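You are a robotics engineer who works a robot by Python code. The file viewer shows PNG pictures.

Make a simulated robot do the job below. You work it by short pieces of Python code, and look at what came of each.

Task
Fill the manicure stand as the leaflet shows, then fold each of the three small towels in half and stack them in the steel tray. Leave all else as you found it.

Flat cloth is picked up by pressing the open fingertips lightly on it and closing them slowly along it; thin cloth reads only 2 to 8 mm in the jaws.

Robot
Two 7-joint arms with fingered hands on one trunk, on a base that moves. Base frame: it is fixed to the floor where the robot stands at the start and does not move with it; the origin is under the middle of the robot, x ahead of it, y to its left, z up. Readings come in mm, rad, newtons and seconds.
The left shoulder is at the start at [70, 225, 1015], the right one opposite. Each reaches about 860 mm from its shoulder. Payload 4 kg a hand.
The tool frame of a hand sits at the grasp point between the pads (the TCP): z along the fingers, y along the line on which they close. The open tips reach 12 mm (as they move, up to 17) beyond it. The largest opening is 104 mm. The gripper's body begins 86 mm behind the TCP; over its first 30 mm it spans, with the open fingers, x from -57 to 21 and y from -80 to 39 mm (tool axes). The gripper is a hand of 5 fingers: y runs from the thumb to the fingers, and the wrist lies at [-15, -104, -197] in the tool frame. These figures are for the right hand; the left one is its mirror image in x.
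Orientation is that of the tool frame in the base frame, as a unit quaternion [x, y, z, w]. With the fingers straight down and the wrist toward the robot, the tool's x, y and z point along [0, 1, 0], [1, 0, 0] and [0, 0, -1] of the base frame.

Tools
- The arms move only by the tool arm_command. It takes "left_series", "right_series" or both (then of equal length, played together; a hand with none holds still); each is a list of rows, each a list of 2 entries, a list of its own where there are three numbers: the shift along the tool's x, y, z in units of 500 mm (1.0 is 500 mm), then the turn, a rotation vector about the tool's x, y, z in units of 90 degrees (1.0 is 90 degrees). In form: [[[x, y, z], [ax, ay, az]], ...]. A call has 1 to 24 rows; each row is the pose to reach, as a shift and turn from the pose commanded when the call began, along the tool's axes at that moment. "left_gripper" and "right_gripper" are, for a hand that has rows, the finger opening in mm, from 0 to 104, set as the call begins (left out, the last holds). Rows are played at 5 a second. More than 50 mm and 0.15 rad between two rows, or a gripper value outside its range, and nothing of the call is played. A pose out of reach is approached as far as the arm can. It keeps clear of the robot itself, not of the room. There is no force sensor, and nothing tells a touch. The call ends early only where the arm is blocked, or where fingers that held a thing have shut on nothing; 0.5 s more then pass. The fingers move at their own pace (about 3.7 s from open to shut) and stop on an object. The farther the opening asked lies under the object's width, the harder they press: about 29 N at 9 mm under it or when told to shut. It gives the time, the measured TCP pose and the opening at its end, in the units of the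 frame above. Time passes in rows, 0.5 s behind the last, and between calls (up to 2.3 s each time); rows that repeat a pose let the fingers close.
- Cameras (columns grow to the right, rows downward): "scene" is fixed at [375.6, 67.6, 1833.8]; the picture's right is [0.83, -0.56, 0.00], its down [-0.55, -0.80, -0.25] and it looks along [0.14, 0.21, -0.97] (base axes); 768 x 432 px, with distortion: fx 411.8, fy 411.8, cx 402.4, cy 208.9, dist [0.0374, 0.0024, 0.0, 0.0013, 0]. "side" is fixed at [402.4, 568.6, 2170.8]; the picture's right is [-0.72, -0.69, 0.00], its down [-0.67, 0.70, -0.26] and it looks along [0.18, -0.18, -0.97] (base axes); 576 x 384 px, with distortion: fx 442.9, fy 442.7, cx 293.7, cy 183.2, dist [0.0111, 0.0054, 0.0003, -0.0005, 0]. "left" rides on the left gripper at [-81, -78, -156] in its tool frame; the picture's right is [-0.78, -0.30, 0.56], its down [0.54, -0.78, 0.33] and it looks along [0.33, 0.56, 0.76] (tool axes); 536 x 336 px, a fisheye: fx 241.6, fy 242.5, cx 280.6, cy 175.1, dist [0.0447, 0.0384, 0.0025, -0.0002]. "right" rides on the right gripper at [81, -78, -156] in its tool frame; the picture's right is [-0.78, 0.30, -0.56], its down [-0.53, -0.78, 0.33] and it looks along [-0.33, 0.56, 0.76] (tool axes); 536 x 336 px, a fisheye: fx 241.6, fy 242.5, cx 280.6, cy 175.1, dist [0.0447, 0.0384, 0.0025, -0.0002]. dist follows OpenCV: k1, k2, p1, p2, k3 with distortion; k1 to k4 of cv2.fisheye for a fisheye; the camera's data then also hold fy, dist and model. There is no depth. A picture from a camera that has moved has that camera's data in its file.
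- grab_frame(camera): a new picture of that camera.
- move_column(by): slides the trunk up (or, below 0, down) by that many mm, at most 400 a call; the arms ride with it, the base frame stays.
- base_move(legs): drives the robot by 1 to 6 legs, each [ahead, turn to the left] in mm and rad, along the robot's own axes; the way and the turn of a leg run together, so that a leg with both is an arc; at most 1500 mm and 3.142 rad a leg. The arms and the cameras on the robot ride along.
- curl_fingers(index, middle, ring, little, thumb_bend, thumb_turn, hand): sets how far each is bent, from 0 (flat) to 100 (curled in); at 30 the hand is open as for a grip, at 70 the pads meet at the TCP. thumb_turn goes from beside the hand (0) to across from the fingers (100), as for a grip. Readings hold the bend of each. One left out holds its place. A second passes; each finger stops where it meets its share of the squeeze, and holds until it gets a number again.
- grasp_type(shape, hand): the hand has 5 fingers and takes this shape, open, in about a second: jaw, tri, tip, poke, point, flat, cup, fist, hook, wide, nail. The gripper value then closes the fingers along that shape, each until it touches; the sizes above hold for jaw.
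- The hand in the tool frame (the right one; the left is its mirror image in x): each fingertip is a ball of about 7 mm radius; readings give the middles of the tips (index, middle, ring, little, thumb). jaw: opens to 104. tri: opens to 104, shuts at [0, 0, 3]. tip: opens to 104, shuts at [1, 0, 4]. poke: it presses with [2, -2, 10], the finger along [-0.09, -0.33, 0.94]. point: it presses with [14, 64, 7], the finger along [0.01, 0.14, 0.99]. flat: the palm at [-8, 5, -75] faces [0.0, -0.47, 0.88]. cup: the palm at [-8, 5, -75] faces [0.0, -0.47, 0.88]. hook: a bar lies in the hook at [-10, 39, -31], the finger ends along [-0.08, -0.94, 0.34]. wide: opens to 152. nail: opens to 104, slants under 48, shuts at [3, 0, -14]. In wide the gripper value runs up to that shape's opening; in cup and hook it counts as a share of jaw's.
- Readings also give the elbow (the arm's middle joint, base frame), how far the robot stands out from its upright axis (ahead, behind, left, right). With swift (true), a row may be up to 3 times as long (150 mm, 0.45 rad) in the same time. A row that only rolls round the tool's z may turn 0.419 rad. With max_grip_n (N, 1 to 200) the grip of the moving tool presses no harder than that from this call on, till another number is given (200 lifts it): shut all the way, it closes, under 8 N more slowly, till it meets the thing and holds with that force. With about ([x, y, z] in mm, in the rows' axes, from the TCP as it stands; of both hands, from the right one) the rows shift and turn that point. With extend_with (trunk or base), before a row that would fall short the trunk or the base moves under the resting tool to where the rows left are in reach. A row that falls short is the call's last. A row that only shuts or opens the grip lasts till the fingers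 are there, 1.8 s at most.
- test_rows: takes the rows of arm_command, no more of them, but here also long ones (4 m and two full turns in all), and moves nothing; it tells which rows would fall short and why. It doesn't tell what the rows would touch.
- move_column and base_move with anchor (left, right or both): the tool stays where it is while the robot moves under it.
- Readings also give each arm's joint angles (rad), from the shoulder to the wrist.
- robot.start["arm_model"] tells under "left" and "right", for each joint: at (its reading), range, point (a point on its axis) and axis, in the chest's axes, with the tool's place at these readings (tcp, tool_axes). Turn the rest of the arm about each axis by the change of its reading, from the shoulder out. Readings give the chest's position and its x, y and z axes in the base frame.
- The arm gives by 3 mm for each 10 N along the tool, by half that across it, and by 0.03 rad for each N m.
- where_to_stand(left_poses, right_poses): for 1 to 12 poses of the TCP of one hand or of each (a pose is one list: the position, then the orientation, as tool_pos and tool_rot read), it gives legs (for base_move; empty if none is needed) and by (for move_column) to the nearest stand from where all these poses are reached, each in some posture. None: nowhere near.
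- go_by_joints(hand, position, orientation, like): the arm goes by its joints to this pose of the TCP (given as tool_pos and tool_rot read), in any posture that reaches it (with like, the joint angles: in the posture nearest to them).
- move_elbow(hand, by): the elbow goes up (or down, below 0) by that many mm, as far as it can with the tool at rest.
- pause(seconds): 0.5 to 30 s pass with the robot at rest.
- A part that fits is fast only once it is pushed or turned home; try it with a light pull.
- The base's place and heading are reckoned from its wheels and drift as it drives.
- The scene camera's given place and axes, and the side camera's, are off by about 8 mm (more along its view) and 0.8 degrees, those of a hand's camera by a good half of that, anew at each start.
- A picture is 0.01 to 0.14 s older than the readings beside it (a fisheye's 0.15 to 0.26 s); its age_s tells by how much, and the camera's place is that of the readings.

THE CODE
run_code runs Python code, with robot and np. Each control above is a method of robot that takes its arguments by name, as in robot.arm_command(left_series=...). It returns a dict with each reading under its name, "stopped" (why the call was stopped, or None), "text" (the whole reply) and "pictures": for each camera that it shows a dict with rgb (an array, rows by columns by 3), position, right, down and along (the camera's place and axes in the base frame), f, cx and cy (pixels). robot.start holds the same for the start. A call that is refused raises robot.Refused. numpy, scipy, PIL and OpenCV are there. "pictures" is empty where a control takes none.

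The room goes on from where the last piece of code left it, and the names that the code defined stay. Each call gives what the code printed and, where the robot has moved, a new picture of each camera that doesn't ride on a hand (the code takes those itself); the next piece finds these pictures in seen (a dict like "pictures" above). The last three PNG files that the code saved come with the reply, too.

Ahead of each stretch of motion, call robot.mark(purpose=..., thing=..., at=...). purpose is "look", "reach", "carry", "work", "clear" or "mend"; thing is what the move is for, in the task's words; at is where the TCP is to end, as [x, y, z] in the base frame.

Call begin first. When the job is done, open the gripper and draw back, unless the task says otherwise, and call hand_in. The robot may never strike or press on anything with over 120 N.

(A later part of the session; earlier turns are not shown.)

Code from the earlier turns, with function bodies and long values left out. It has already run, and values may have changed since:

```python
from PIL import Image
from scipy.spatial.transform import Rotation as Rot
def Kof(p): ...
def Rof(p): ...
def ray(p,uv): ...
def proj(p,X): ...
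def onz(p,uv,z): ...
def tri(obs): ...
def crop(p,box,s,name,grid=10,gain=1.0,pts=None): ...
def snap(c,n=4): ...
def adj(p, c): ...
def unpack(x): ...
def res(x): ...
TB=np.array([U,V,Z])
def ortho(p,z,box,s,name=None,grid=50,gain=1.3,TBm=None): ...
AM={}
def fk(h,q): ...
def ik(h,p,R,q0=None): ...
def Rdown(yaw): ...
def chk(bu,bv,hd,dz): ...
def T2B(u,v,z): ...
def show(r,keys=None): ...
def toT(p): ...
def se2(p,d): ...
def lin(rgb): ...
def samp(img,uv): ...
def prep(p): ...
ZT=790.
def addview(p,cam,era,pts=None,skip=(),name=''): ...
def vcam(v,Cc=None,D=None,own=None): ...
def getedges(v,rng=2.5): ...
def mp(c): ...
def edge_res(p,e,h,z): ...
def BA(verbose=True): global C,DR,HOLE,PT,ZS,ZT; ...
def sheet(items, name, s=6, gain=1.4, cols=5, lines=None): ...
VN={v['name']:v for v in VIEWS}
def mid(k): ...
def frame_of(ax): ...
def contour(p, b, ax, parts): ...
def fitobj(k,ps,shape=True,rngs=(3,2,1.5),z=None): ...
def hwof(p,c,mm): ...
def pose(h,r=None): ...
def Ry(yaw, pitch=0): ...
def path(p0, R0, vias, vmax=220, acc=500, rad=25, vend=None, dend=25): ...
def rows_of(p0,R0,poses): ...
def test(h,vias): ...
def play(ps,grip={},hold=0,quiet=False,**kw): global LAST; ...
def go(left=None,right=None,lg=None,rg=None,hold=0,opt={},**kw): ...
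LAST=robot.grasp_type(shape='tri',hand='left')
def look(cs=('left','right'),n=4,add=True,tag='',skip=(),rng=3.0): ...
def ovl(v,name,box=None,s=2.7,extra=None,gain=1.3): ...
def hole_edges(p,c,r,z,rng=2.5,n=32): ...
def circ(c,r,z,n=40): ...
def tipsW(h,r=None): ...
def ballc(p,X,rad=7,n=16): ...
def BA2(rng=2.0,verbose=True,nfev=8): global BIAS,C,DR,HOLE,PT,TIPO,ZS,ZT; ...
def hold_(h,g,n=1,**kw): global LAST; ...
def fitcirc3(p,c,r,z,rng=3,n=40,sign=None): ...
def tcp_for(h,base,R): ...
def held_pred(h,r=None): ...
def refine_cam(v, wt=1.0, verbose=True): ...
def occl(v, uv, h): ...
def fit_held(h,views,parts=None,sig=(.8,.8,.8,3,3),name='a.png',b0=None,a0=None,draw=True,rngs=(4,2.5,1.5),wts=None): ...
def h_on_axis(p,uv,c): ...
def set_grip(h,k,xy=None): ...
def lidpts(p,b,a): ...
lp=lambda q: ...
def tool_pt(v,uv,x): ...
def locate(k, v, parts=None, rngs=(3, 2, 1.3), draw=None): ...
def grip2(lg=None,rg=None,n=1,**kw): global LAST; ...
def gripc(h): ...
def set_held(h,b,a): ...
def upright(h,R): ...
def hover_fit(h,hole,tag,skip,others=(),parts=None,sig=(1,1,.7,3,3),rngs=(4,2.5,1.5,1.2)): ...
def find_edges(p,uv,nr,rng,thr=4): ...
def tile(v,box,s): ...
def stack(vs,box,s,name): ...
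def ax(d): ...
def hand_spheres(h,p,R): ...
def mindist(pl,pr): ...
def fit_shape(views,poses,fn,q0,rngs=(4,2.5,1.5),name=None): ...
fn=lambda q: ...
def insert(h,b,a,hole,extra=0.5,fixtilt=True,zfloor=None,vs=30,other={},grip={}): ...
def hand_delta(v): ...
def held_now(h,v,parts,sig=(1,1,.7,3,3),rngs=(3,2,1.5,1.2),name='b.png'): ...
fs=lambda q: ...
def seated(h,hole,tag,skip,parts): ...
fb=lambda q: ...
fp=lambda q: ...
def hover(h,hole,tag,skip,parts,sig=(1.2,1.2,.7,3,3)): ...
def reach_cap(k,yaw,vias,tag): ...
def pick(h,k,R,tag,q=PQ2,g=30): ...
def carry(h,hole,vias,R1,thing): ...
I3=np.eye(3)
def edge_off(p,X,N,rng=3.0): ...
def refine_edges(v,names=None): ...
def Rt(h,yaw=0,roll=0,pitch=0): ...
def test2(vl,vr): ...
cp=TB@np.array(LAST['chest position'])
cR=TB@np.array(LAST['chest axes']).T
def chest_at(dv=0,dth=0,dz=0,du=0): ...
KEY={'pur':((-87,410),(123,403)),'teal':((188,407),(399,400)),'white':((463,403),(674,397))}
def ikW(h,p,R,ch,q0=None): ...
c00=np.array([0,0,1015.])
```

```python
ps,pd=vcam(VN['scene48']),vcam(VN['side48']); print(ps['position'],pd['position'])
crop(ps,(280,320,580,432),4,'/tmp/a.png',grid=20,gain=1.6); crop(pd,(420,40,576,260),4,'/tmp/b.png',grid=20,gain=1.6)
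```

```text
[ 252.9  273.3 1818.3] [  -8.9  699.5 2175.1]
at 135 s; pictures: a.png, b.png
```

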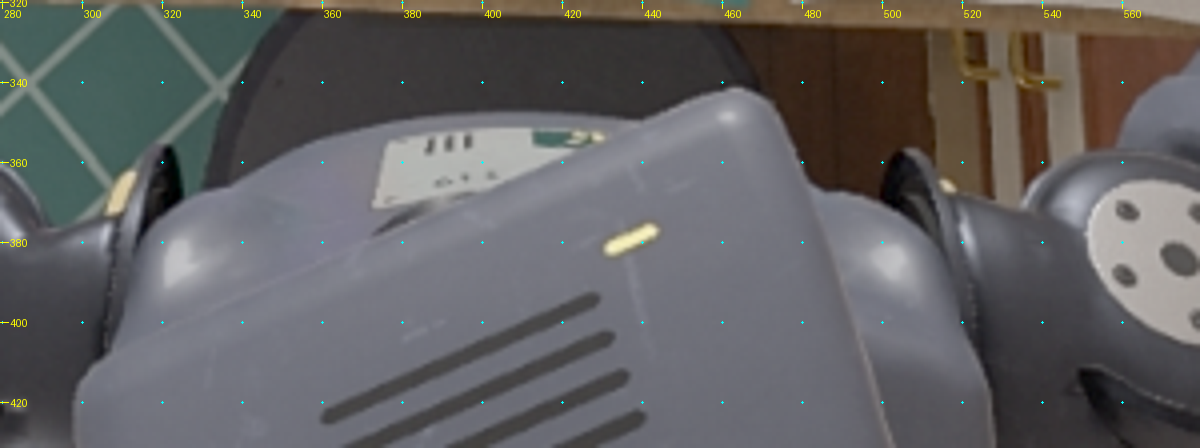

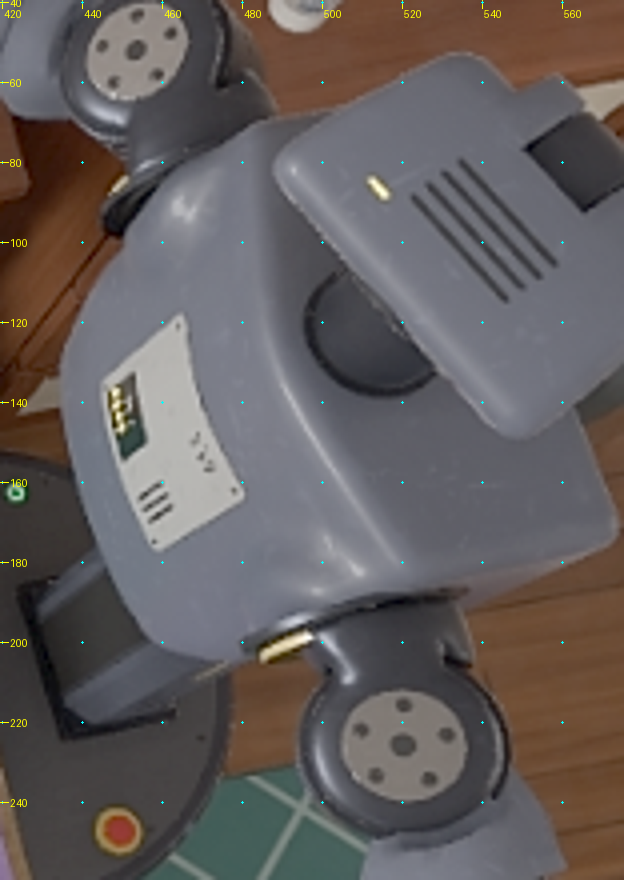

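```python
print(tri([(ps,np.array([437,379.3])),(pd,np.array([514,86.3]))]))
ch=chest_at(0,0,160)
for h,i in (('left',0),('right',1)):
    for k in KEY:
        q,e,pts=ikW(h,(*KEY[k][i],793),Rt(h,6,2),ch); print(h,k,'elbow',pts[3],q.round(2).tolist())
```

```text
(array([ 285.5,  223.9, 1423.1]), [array([ 0.6, -0.4]), array([0.2, 0.2])])
left pur elbow [-272.3  177.3 1226.1] [0.24, 1.36, -1.34, 1.96, -0.35, -0.5, 1.75]
left teal elbow [-143.6  253.  1055.9] [0.37, 0.67, -1.49, 2.05, -0.23, -1.27, 1.49]
left white elbow [ 123.9  324.7 1034.1] [0.56, -0.19, -1.72, 1.38, -0.07, -1.48, 1.65]
right pur elbow [465.3 275.8 996. ] [0.36, -0.03, -1.5, 1.55, -0.28, -1.48, 1.44]
right teal elbow [ 710.9  176.8 1052. ] [0.02, 0.77, -1.11, 2.11, -0.27, -1.14, 1.27]
right white elbow [ 823.4  174.6 1250.9] [0.1, 1.47, -1.25, 1.92, -0.58, -0.41, 2.0]
at 135 s; pictures: none, as the robot has not moved
```

```python
print('t',LAST['time'],pose('right')[0],LAST['right_width'])
robot.mark(purpose='clear',thing='green polish',at=T2B(375,591,1021))
r=grip2(rg=22)
if r['right_width']>19:
    r=robot.move_column(by=160); LAST=r; show(r)
    L=look(['left','right'],n=4,add=False,tag='50')
    crop(vcam(L['right']),(0,0,536,336),2.7,'/tmp/a.png',grid=50,gain=1.3); crop(vcam(L['left']),(0,0,536,336),2.7,'/tmp/b.png',grid=50,gain=1.3)
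```

```text
t 135.4 [373.6 591.5 860.6] 10.2
grip t 136.9 None right [373.8 591.4 860.3] w 21.7 tips [[8.1, 18.5, 3.5], [-8.5, 17.7, 3.9], [-0.3, -19.0, 2.9]]
t 139.5 stopped None
left [ -78.2  499.  1072.8] yaw -14.9 z-axis [-0.005, 0.003, -1.0] w 23.9 tri q [1.241, 1.669, -1.407, 2.295, 1.189, -0.829, 0.499]
right [ 373.6  592.1 1019.1] yaw 45.2 z-axis [-0.011, 0.051, -0.999] w 21.7 tri q [0.906, 0.806, -1.066, 2.026, 0.934, -1.107, 0.314]
chest [ 274.1   87.7 1306.2] [0.0075, 0.0002, 1.0] [266.0, -82.5, 0.961] [-800.0, 140.0]
at 139 s; pictures: scene, side, a.png, b.png
```

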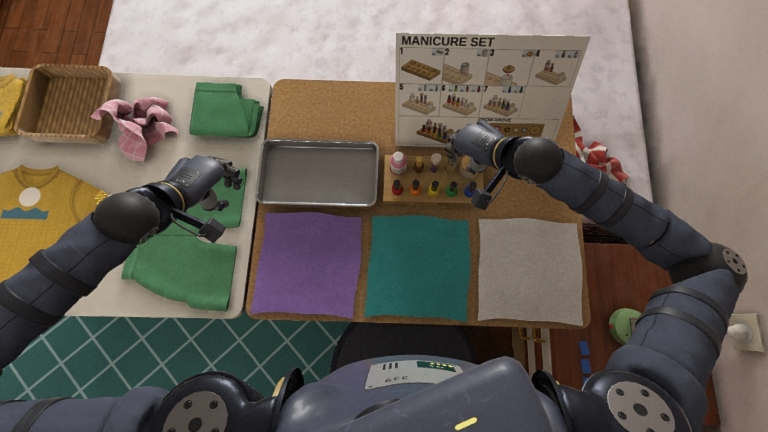

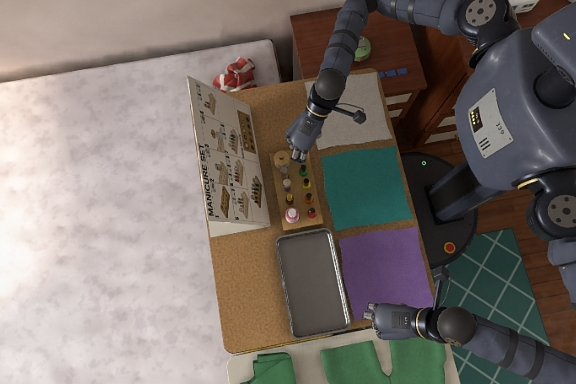

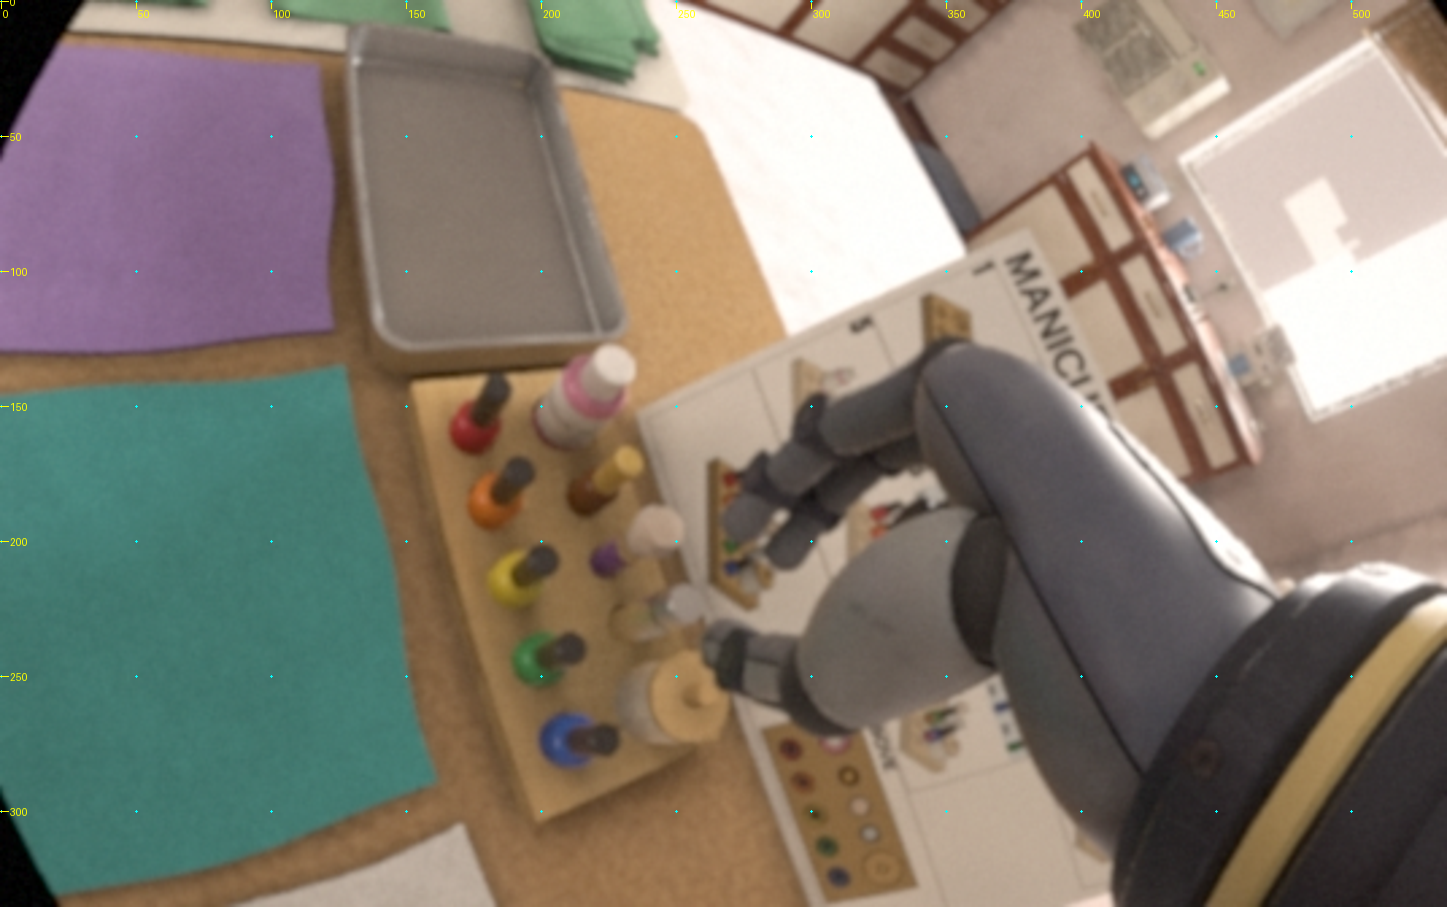

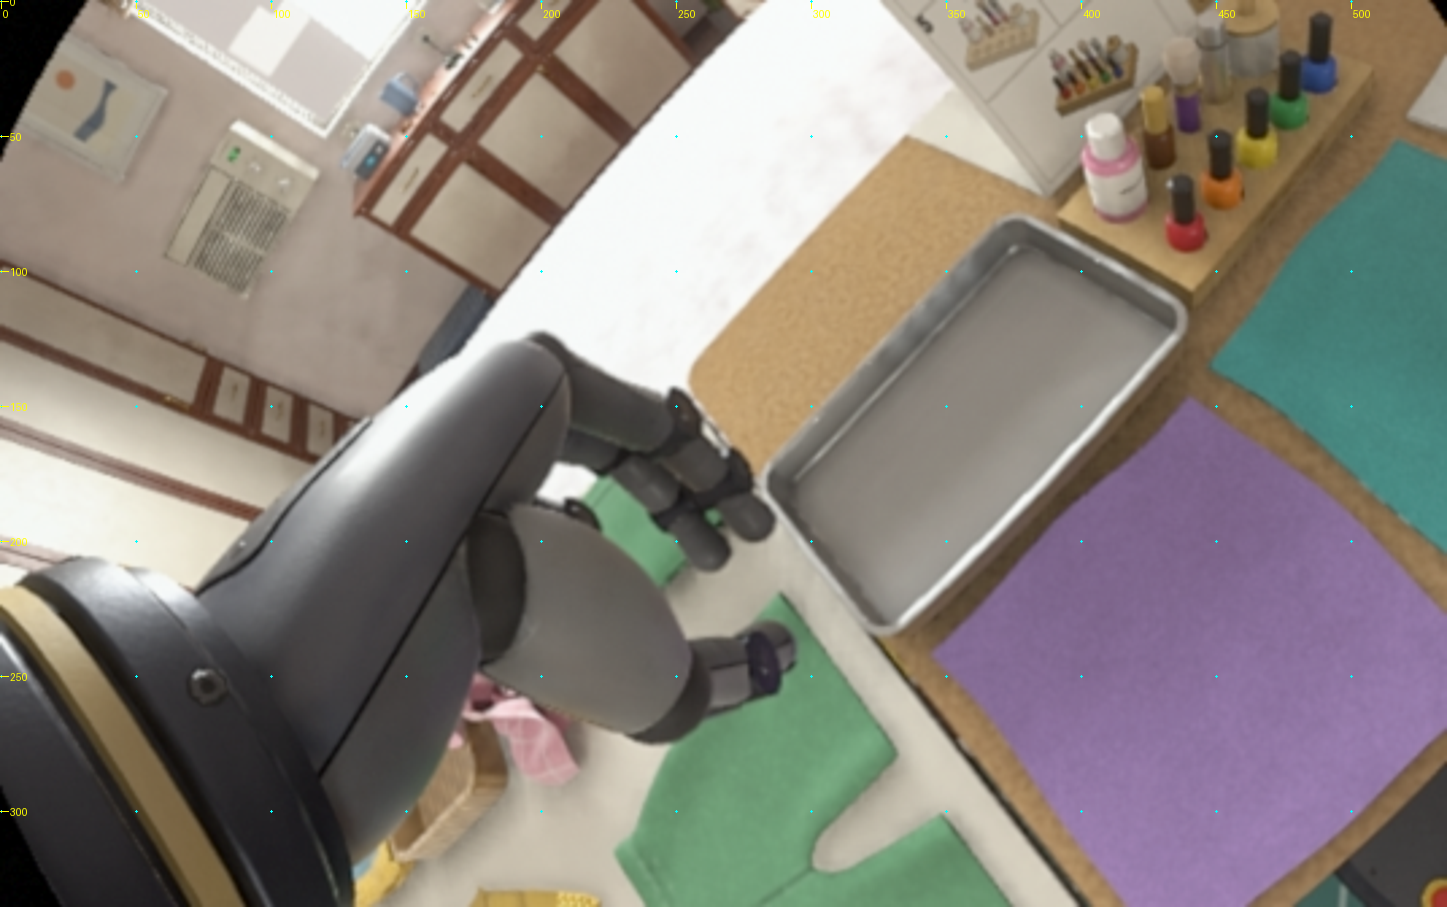

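```python
L=look(['scene','side'],n=8,add=False,tag='50')
ps=vcam(L['scene'])
box=(-150,240,730,760)
ortho(ps,ZT+3,box,1.7,'/tmp/a.png',50,1.3,TBm=I3)
raw=ortho(ps,ZT+3,box,2,None,0,1,TBm=I3).astype(float)
from scipy import ndimage as ndi
def uv_of(ij): return np.c_[box[0]+ij[:,1]/2,box[3]-ij[:,0]/2]
OUT={}
for k,c in {'pur':(15,405),'teal':(290,403),'white':(565,400)}.items():
    i,j=int((box[3]-c[1])*2),int((c[0]-box[0])*2)
    ch_=raw/raw.sum(2,keepdims=True).clip(1); ref=ch_[i-40:i+40,j-40:j+40].mean((0,1)); tb=ch_[int((box[3]-760+15)*2):int((box[3]-760+25)*2),300:500].mean((0,1))
    d=(ref-tb)/np.sum((ref-tb)**2); t=ndi.gaussian_filter((ch_-tb)@d,1.5)
    m=t>.5; uu=box[0]+np.arange(m.shape[1])/2; vv=box[3]-np.arange(m.shape[0])/2
    m&=(abs(uu-c[0])<138)[None]&(abs(vv-c[1])<138)[:,None]
    lab,n=ndi.label(m); m=ndi.binary_fill_holes(lab==lab[i,j]); OUT[k]=m
    print(k,'area',m.sum()/4,'centroid',uv_of(np.argwhere(m)).mean(0))
    for du in (-110,-100,-60,0,60,100,110):
        col=m[:,j+du*2]; print('  u',c[0]+du,'v',vv[col].min(),vv[col].max(),'mid',(vv[col].min()+vv[col].max())/2)
    for dv in (-110,-30,0,30,110):
        row=m[i-dv*2]; print('  v',c[1]+dv,'u',uu[row].min(),uu[row].max())
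```

```text
pur area 62196.5 centroid [ 16.7 410.3]
  u -95 v 286.5 535.5 mid 411.0
  u -85 v 288.0 535.5 mid 411.75
  u -45 v 289.5 537.5 mid 413.5
  u 15 v 285.5 540.5 mid 413.0
  u 75 v 284.5 532.5 mid 408.5
  u 115 v 279.5 528.5 mid 404.0
  u 125 v 277.5 528.5 mid 403.0
  v 295 u -113.5 133.0
  v 375 u -110.0 141.0
  v 405 u -108.5 145.0
  v 435 u -105.0 145.5
  v 515 u -103.0 142.5
teal area 61329.5 centroid [291.7 407. ]
  u 180 v 284.0 531.5 mid 407.75
  u 190 v 285.0 531.5 mid 408.25
  u 230 v 287.0 532.0 mid 409.5
  u 290 v 284.0 535.5 mid 409.75
  u 350 v 283.0 528.0 mid 405.5
  u 390 v 277.0 524.0 mid 400.5
  u 400 v 276.0 524.0 mid 400.0
  v 293 u 162.5 407.5
  v 373 u 165.5 416.0
  v 403 u 167.5 419.0
  v 433 u 170.5 420.0
  v 513 u 172.0 417.0
white area 60411.75 centroid [566.8 403.6]
  u 455 v 282.0 527.0 mid 404.5
  u 465 v 283.0 527.0 mid 405.0
  u 505 v 285.0 527.0 mid 406.0
  u 565 v 281.0 531.5 mid 406.25
  u 625 v 280.0 523.5 mid 401.75
  u 665 v 275.5 519.5 mid 397.5
  u 675 v 273.5 520.0 mid 396.75
  v 290 u 437.5 682.0
  v 370 u 441.0 690.0
  v 400 u 443.0 693.5
  v 430 u 446.0 694.5
  v 510 u 448.0 691.5
at 139 s; pictures: a.png
```

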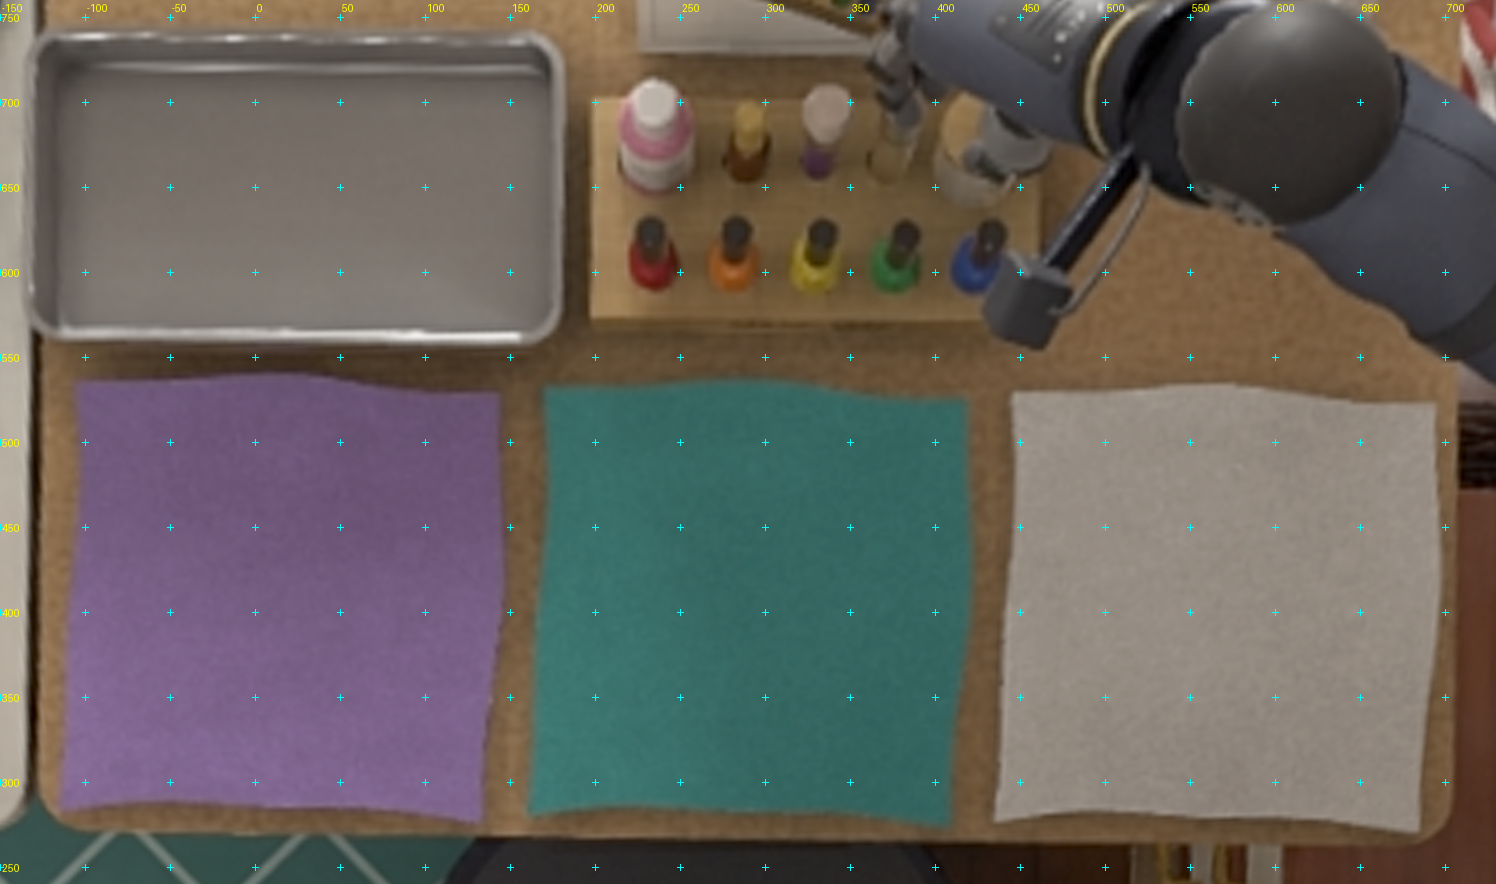

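```python
def hand_spheres(h,p,R):
    m=np.array([1 if h=='right' else -1,1,1])
    S_=[((84.6,-84,-164),19),((60,-86,-166),10),((35,-88,-168),14),((-15,-104,-197),55),((-15,-60,-140),42),((-18,-15,-100),42),((-18,25,-72),36),((0,-28,-60),24),((0,25,-32),22),((0,0,0),22)]
    return np.array([p+R@(np.array(c)*m) for c,r in S_]),np.array([r for c,r in S_])
def Rz_(d): return Rot.from_rotvec([0,0,np.radians(d)]).as_matrix()
YAW,ROLL=6,2
def pair(c,th=0,sp=206,pitch=0):
    out={}
    for h,s in (('left',-1),('right',1)):
        R=Rot.from_rotvec([np.radians(pitch),0,0]).as_matrix()@Rt(h,YAW,ROLL)
        out[h]=(np.array(c,float)+Rz_(th)@[s*sp/2,0,0],Rz_(th)@R)
    return out
def stretch(p0,R0,P,n):
    if len(P)==n: return P
    P=[(p0,R0)]+list(P); Y=np.array([np.r_[p,Rot.from_matrix(R@R0.T).as_rotvec()] for p,R in P]); t=np.linspace(0,len(P)-1,n+1)[1:]
    from scipy.interpolate import PchipInterpolator
    Yn=PchipInterpolator(np.arange(len(P)),Y,axis=0)(t)
    return [(y[:3],Rot.from_rotvec(y[3:]).as_matrix()@R0) for y in Yn]
def both(vl,vr,**opt):
    P={h:path(*pose(h),v,**opt) for h,v in (('left',vl),('right',vr))}; n=max(map(len,P.values()))
    return {h:stretch(*pose(h),P[h],n) for h in P}
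def check(P):
    print('n',len(P['left']),'gap',mindist(P['left'],P['right']).tolist())
    for h in P:
        Q=[pose(h)]+P[h]; print(h,'max step',max(np.linalg.norm(a[0]-b[0]) for a,b in zip(Q,Q[1:])).round(1),max(Rot.from_matrix(a[1].T@b[1]).magnitude() for a,b in zip(Q,Q[1:])).round(3))
    print([l[:300] for l in robot.test_rows(**{h+'_series':rows_of(*pose(h),P[h]) for h in P})['text'].split('\n') if 'fingertips' not in l])
TW={'pur':((18,407.6),-2.3),'teal':((293.3,404.3),-2.2),'white':((568.3,401.3),-2.2)}
c,th=TW['pur']; G=pair((*c,793.5),th)
print({h:(G[h][0],G[h][1].round(3).tolist()) for h in G})
P=both([(G['left'][0]+[0,0,50],G['left'][1],45),G['left']],[(G['right'][0]+[0,0,50],G['right'][1],45),G['right']],vend=35,dend=12)
check(P)
for a_,b_ in zip(P['left'],P['right']): print(a_[0],b_[0])
```

```text
{'left': (array([-84.9, 411.7, 793.5]), [[-0.989, 0.144, 0.035], [0.144, 0.99, -0.001], [-0.035, 0.004, -0.999]]), 'right': (array([120.9, 403.5, 793.5]), [[-0.997, -0.064, -0.035], [-0.065, 0.998, 0.001], [0.035, 0.004, -0.999]])}
n 15 gap [356, 333, 300, 266, 232, 199, 167, 135, 105, 76, 51, 34, 29, 29, 29]
Traceback (most recent call last):
  File "code96", line 31, in <module>
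    check(P)
    ~~~~~^^^
  File "code96", line 25, in check
    Q=[pose(h)]+P[h]; print(h,'max step',max(np.linalg.norm(a[0]-b[0]) for a,b in zip(Q,Q[1:])).round(1),max(Rot.from_matrix(a[1].T@b[1]).magnitude() for a,b in zip(Q,Q[1:])).round(3))
                                                                                                         ^^^^^^^^^^^^^^^^^^^^^^^^^^^^^^^^^^^^^^^^^^^^^^^^^^^^^^^^^^^^^^^^^^^^^^^^^^^
AttributeError: 'float' object has no attribute 'round'
at 139 s; pictures: none, as the robot has not moved
```

```python
def check(P):
    print('n',len(P['left']),'gap',mindist(P['left'],P['right']).tolist())
    for h in P:
        Q=[pose(h)]+P[h]; print(h,'max step',round(max(np.linalg.norm(a[0]-b[0]) for a,b in zip(Q,Q[1:])),1),round(max(Rot.from_matrix(a[1].T@b[1]).magnitude() for a,b in zip(Q,Q[1:])),3))
    print([l[:300] for l in robot.test_rows(**{h+'_series':rows_of(*pose(h),P[h]) for h in P})['text'].split('\n') if 'fingertips' not in l])
check(P)
for a_,b_ in zip(P['left'],P['right']): print(a_[0],b_[0])
```

```text
n 15 gap [356, 333, 300, 266, 232, 199, 167, 135, 105, 76, 51, 34, 29, 29, 29]
left max step 29.9 0.015
right max step 34.7 0.07
['every row is in reach']
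[ -78.4  496.8 1066.9] [ 367.3  587.4 1014.7]
[ -78.8  491.8 1053.8] [ 350.4  574.8 1003. ]
[ -79.4  483.5 1032.1] [326.4 556.9 986.3]
[ -80.2  473.  1004.5] [302.1 538.7 969.4]
[-81.  462.7 977.3] [277.7 520.6 952.5]
[-81.8 452.3 950.1] [253.4 502.4 935.6]
[-82.6 441.9 922.8] [229.1 484.2 918.7]
[-83.4 431.5 895.7] [204.8 466.1 901.8]
[-84.2 421.7 867.4] [180.5 447.9 884.9]
[-84.6 415.5 840.9] [156.2 429.8 868. ]
[-84.8 412.7 819.7] [134.5 413.6 849.4]
[-84.9 411.9 807.8] [123.4 405.3 823.4]
[-84.9 411.8 801.9] [121.1 403.6 806.2]
[-84.9 411.7 797.7] [120.9 403.5 799.5]
[-84.9 411.7 793.5] [120.9 403.5 793.5]
at 139 s; pictures: scene, side
```

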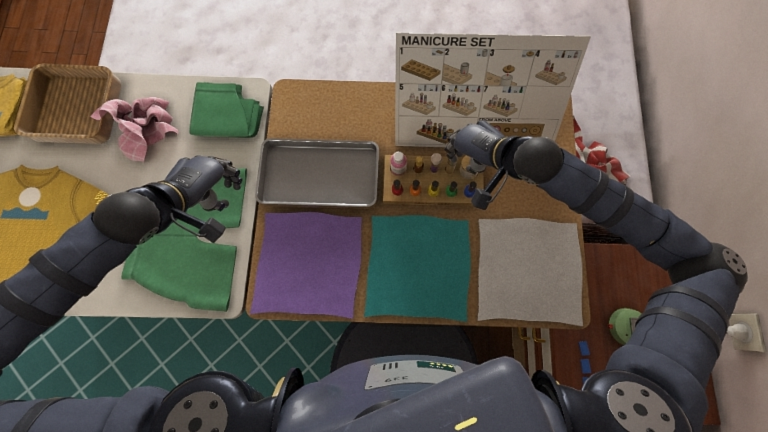

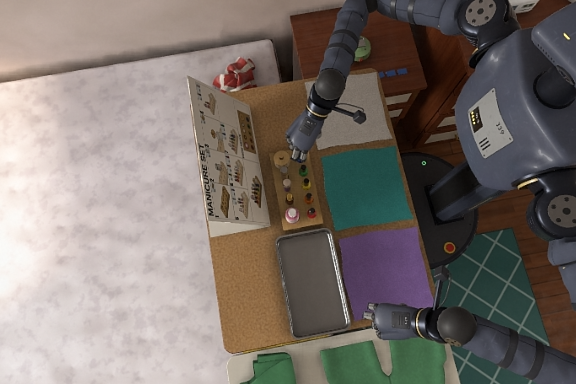

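```python
robot.mark(purpose='reach',thing='purple towel',at=T2B(*G['right'][0]))
r=play(P,{'left':44,'right':44})
def handpics(tag,box=None,s=2.7,n=4,gain=1.3):
    out={}
    for c,f in (('left','/tmp/a.png'),('right','/tmp/b.png')):
        p=snap(c,n); v=dict(raw=toT(p),cam=c,era=1,pts={},skip=(),name=c+tag,edges={},own=np.zeros(6),r=LAST); VN[c+tag]=v; out[c]=v
        crop(vcam(v),box or (0,0,536,336),s,f,grid=50,gain=gain)
    return out
L=handpics('51')
```

```text
rows 15 t 142.9 stopped None chest [ 273.8   86.6 1305.1]
left [-83.4 410.6 795.7] err [ 1.5 -1.2  2.2] rot err deg [0.09, -0.48, -0.14] w 44.0 tips [[-9.1, 29.5, 3.8], [9.2, 28.5, 4.0], [-0.6, -30.0, 3.1]] q [0.7, 1.37, -1.84, 1.96, -0.46, -0.5, 1.91]
right [121.6 403.4 795.3] err [ 0.6 -0.1  1.8] rot err deg [0.61, 0.19, 0.32] w 43.4 tips [[8.1, 29.1, 4.2], [-8.8, 29.3, 3.9], [-1.4, -29.5, 2.7]] q [0.35, -0.04, -1.49, 1.54, -0.31, -1.5, 1.46]
["left joints allow a turn about the tool's z of: [5.061, -2.443]", "right joints allow a turn about the tool's z of: [0.175, -1.571]"]
at 143 s; pictures: scene, side, a.png, b.png
```

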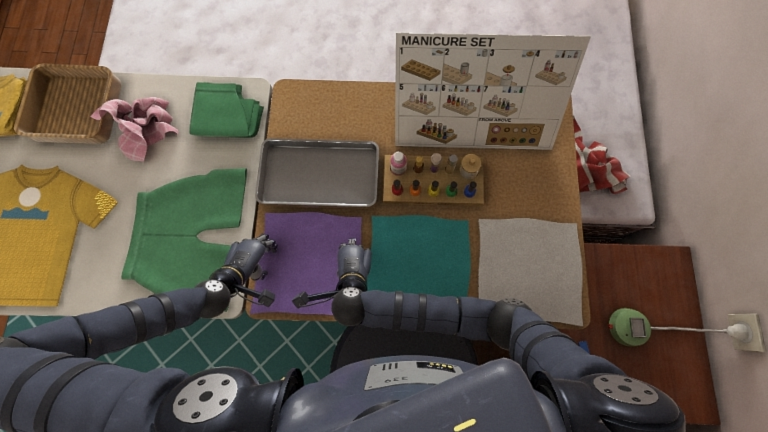

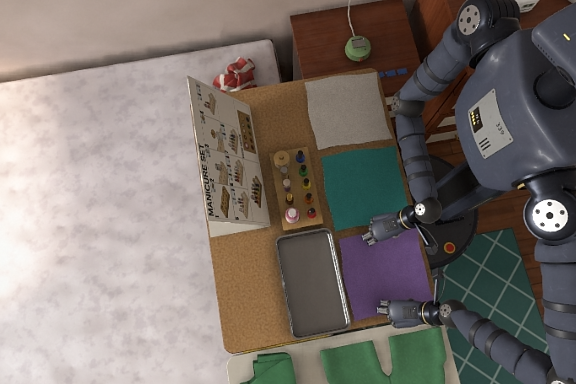

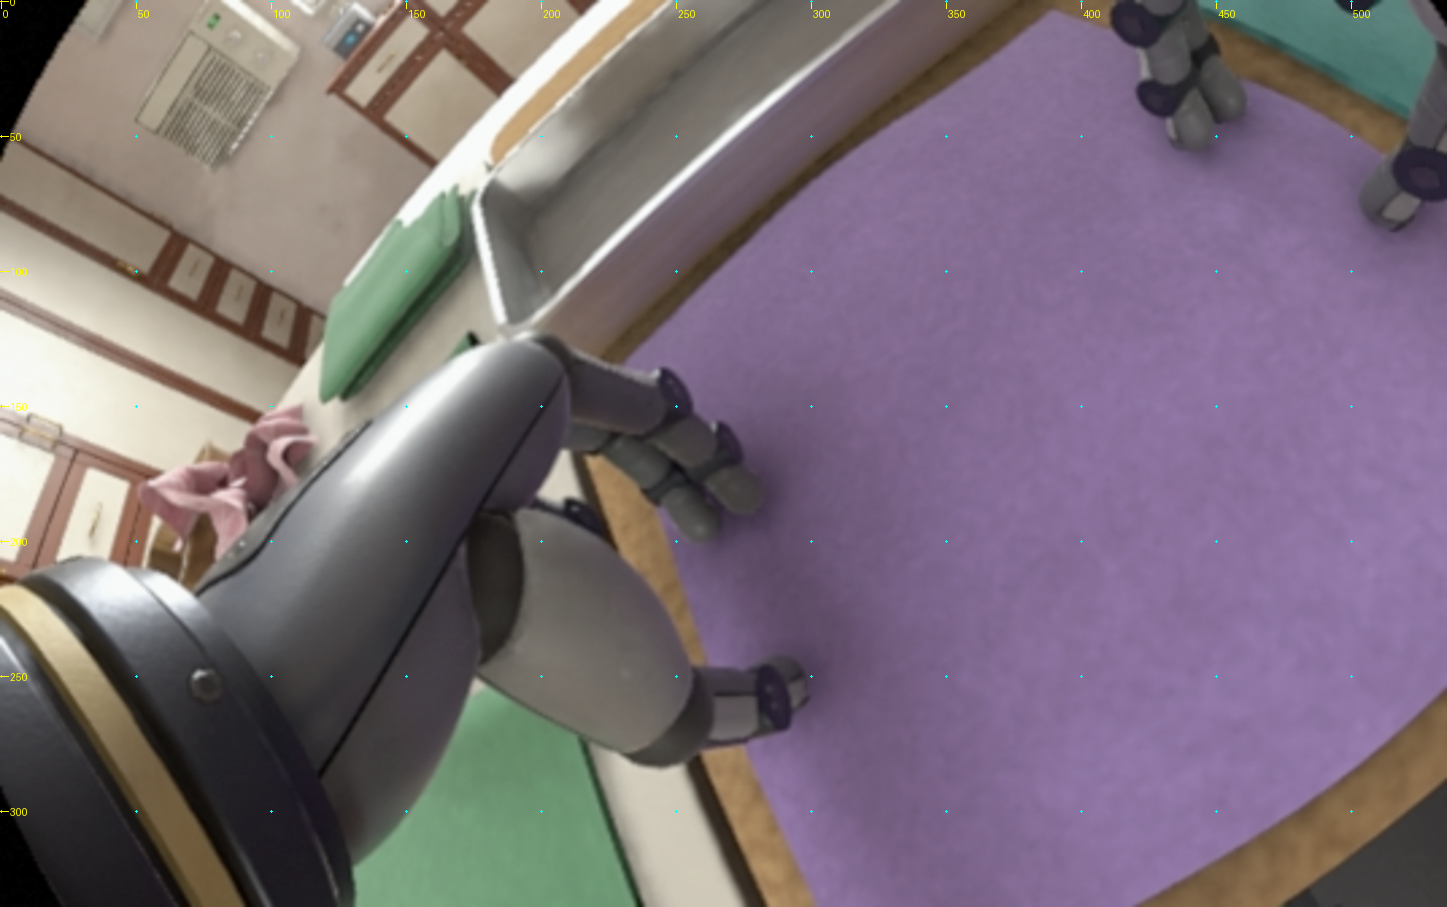

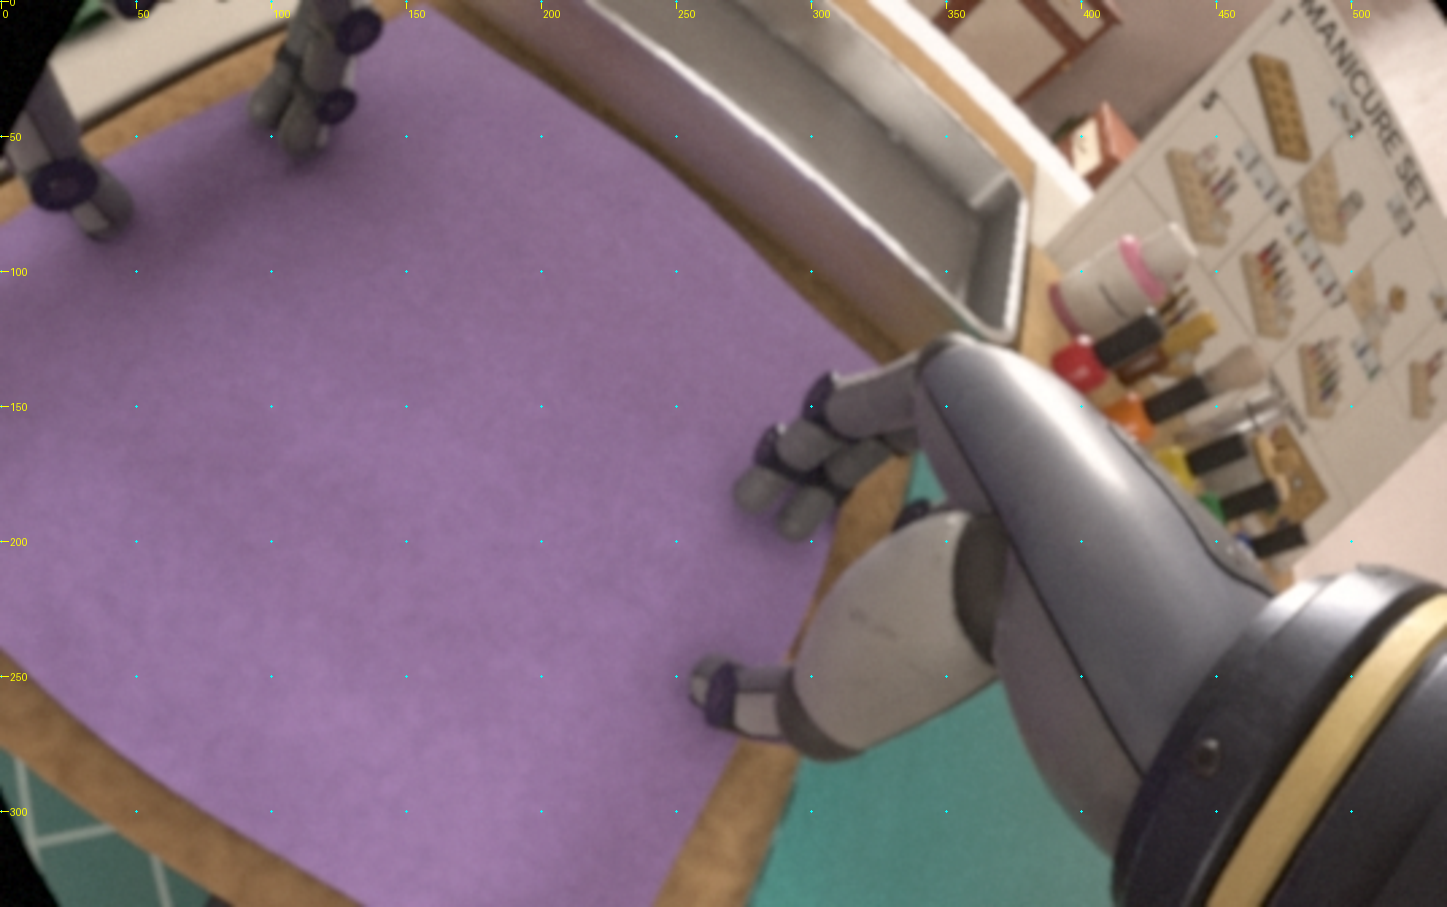

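```python
robot.mark(purpose='work',thing='purple towel',at=T2B(*G['right'][0]))
row=[[0,0,0.5/500],[-0.7/90,0,0]]
r=robot.arm_command(left_series=[row]*12,right_series=[row]*12,left_gripper=0,right_gripper=0,max_grip_n=7.9); LAST=r
print(r['text'])
L=handpics('52')
```

```text
time: 145.9
left_tool_pos: [169.4, 382.1, 795.1]
left_tool_rot: [0.373, 0.928, -0.001, 0.02]
left_width: 0.6
left_shape: tri
left_bend: [72.0, 72.0, 100.0, 100.0, 65.0, 100.0]
left_fingertips: [[-7.8, -2.8, 2.2], [8.8, -1.1, 2.0], [25.2, -6.6, -62.6], [37.0, -7.3, -68.7], [-0.7, -11.1, 2.4]]
left_joint angles: [0.688, 1.37, -1.836, 1.958, -0.482, -0.51, 1.927]
left_elbow: [-112.0, 327.0, 1236.0]
right_tool_pos: [332.0, 256.6, 794.9]
right_tool_rot: [0.27, 0.963, 0.015, -0.016]
right_width: 9.0
right_shape: tri
right_bend: [73.0, 68.0, 100.0, 100.0, 62.0, 100.0]
right_fingertips: [[7.3, -6.1, -0.2], [-8.6, 10.4, 2.0], [-24.8, -7.2, -64.4], [-35.8, -6.7, -69.0], [0.0, -15.6, 1.9]]
right_joint angles: [0.342, -0.042, -1.494, 1.541, -0.318, -1.494, 1.464]
right_elbow: [527.0, -43.0, 995.0]
left joints allow a turn about the tool's z of: [0.524, -2.443]
right joints allow a turn about the tool's z of: [0.175, -1.745]
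trunk travel left (down, up): [-800.0, 140.0]
robot x, y, heading: [269.6, -84.1, 0.964]
stands out: [370.0, 270.0, 600.0, 310.0]
chest position: [272.8, -88.8, 1305.0]
chest axes: [[0.5728, 0.8197, 0.0011], [-0.8197, 0.5727, 0.007], [0.0051, -0.0049, 1.0]]
at 146 s; pictures: scene, side, a.png, b.png
```

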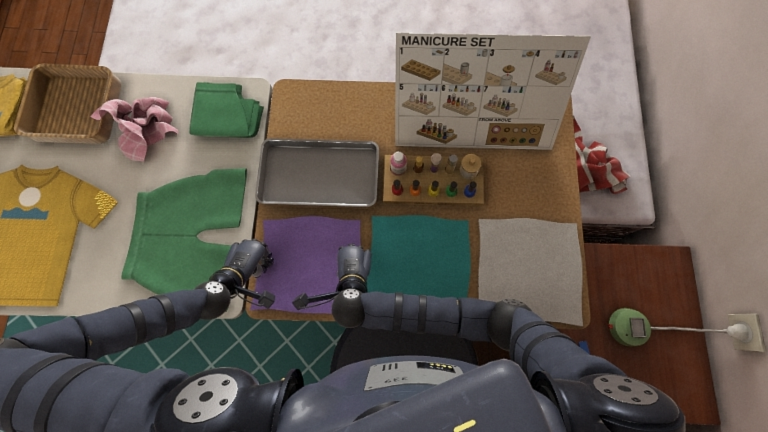

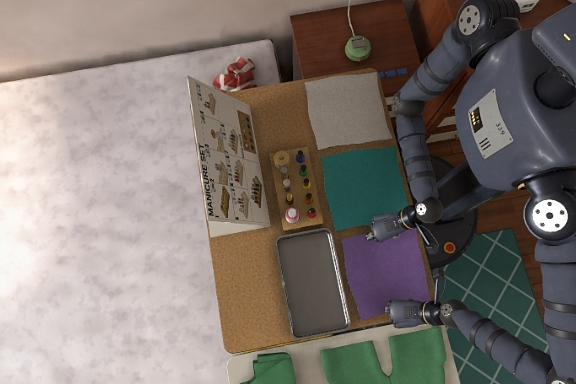

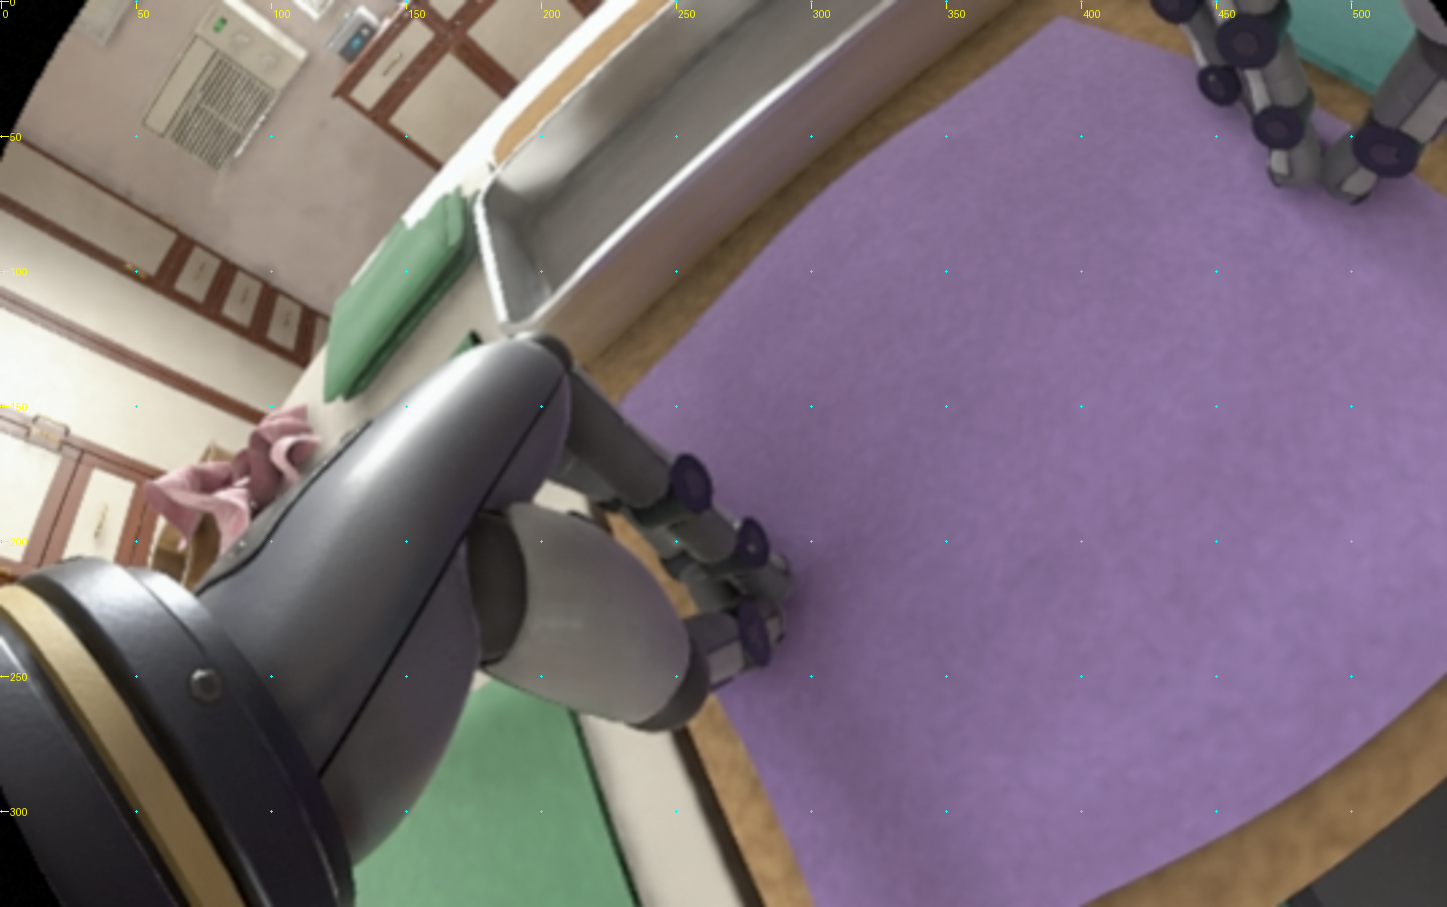

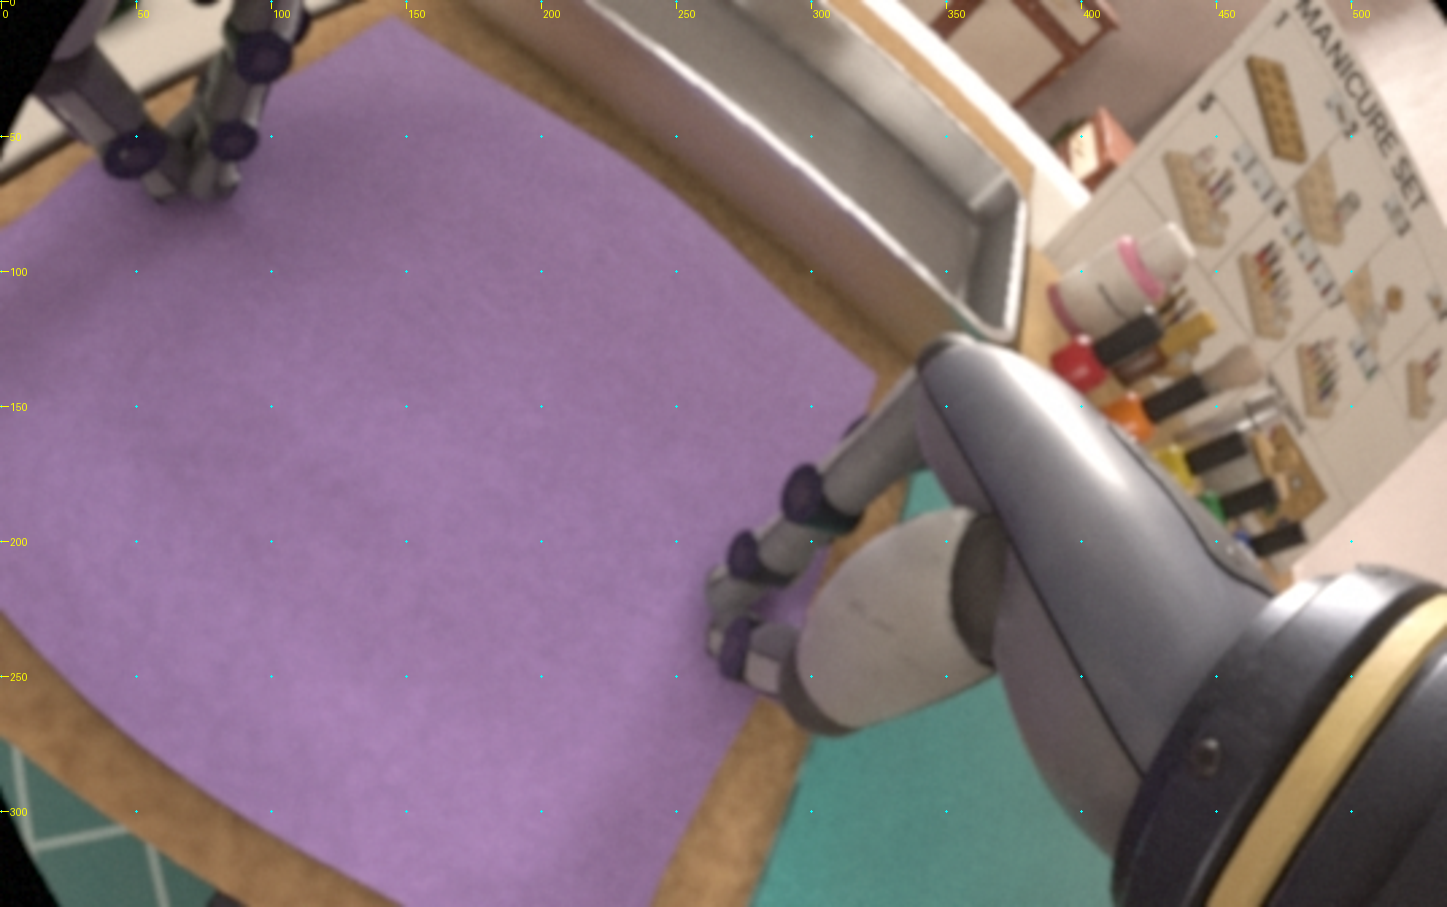

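```python
show(LAST)
L2=look(['scene','side'],n=8,add=False,tag='52')
box=(-150,250,190,570)
ims=[ortho(vcam(VN[k]),ZT+3,box,2.2,None,50,1.3,TBm=I3) for k in ('scene50','scene52','side50','side52')]
W,H=ims[0].size; S=Image.new('RGB',(2*W,2*H))
for i,im in enumerate(ims): S.paste(im,((i%2)*W,(i//2)*H))
S.save('/tmp/c.png')
pl=snap('left',10); pr=snap('right',10)
ims=[crop(pl,(230,160,330,280),6,'/tmp/x.png',grid=0,gain=1.2),crop(pr,(225,160,325,280),6,'/tmp/x.png',grid=0,gain=1.2),crop(pr,(20,0,120,100),6,'/tmp/x.png',grid=0,gain=1.2),crop(pl,(436,0,536,100),6,'/tmp/x.png',grid=0,gain=1.2)]
S=Image.new('RGB',(1200,1320))
for i,im in enumerate(ims): S.paste(im,((i%2)*600,(i//2)*720))
S.save('/tmp/d.png')
```

```text
t 145.9 stopped None
left [-84.  409.4 795.1] yaw -8.3 z-axis [0.039, 0.007, -0.999] w 0.6 tri q [0.688, 1.37, -1.836, 1.958, -0.482, -0.51, 1.927]
right [121.3 401.7 794.9] yaw 4.2 z-axis [-0.04, 0.017, -0.999] w 9.0 tri q [0.342, -0.042, -1.494, 1.541, -0.318, -1.494, 1.464]
chest [ 273.7   86.1 1305. ] [0.007, -0.001, 1.0] [269.6, -84.1, 0.964] [-800.0, 140.0]
at 146 s; pictures: c.png, x.png, d.png
```

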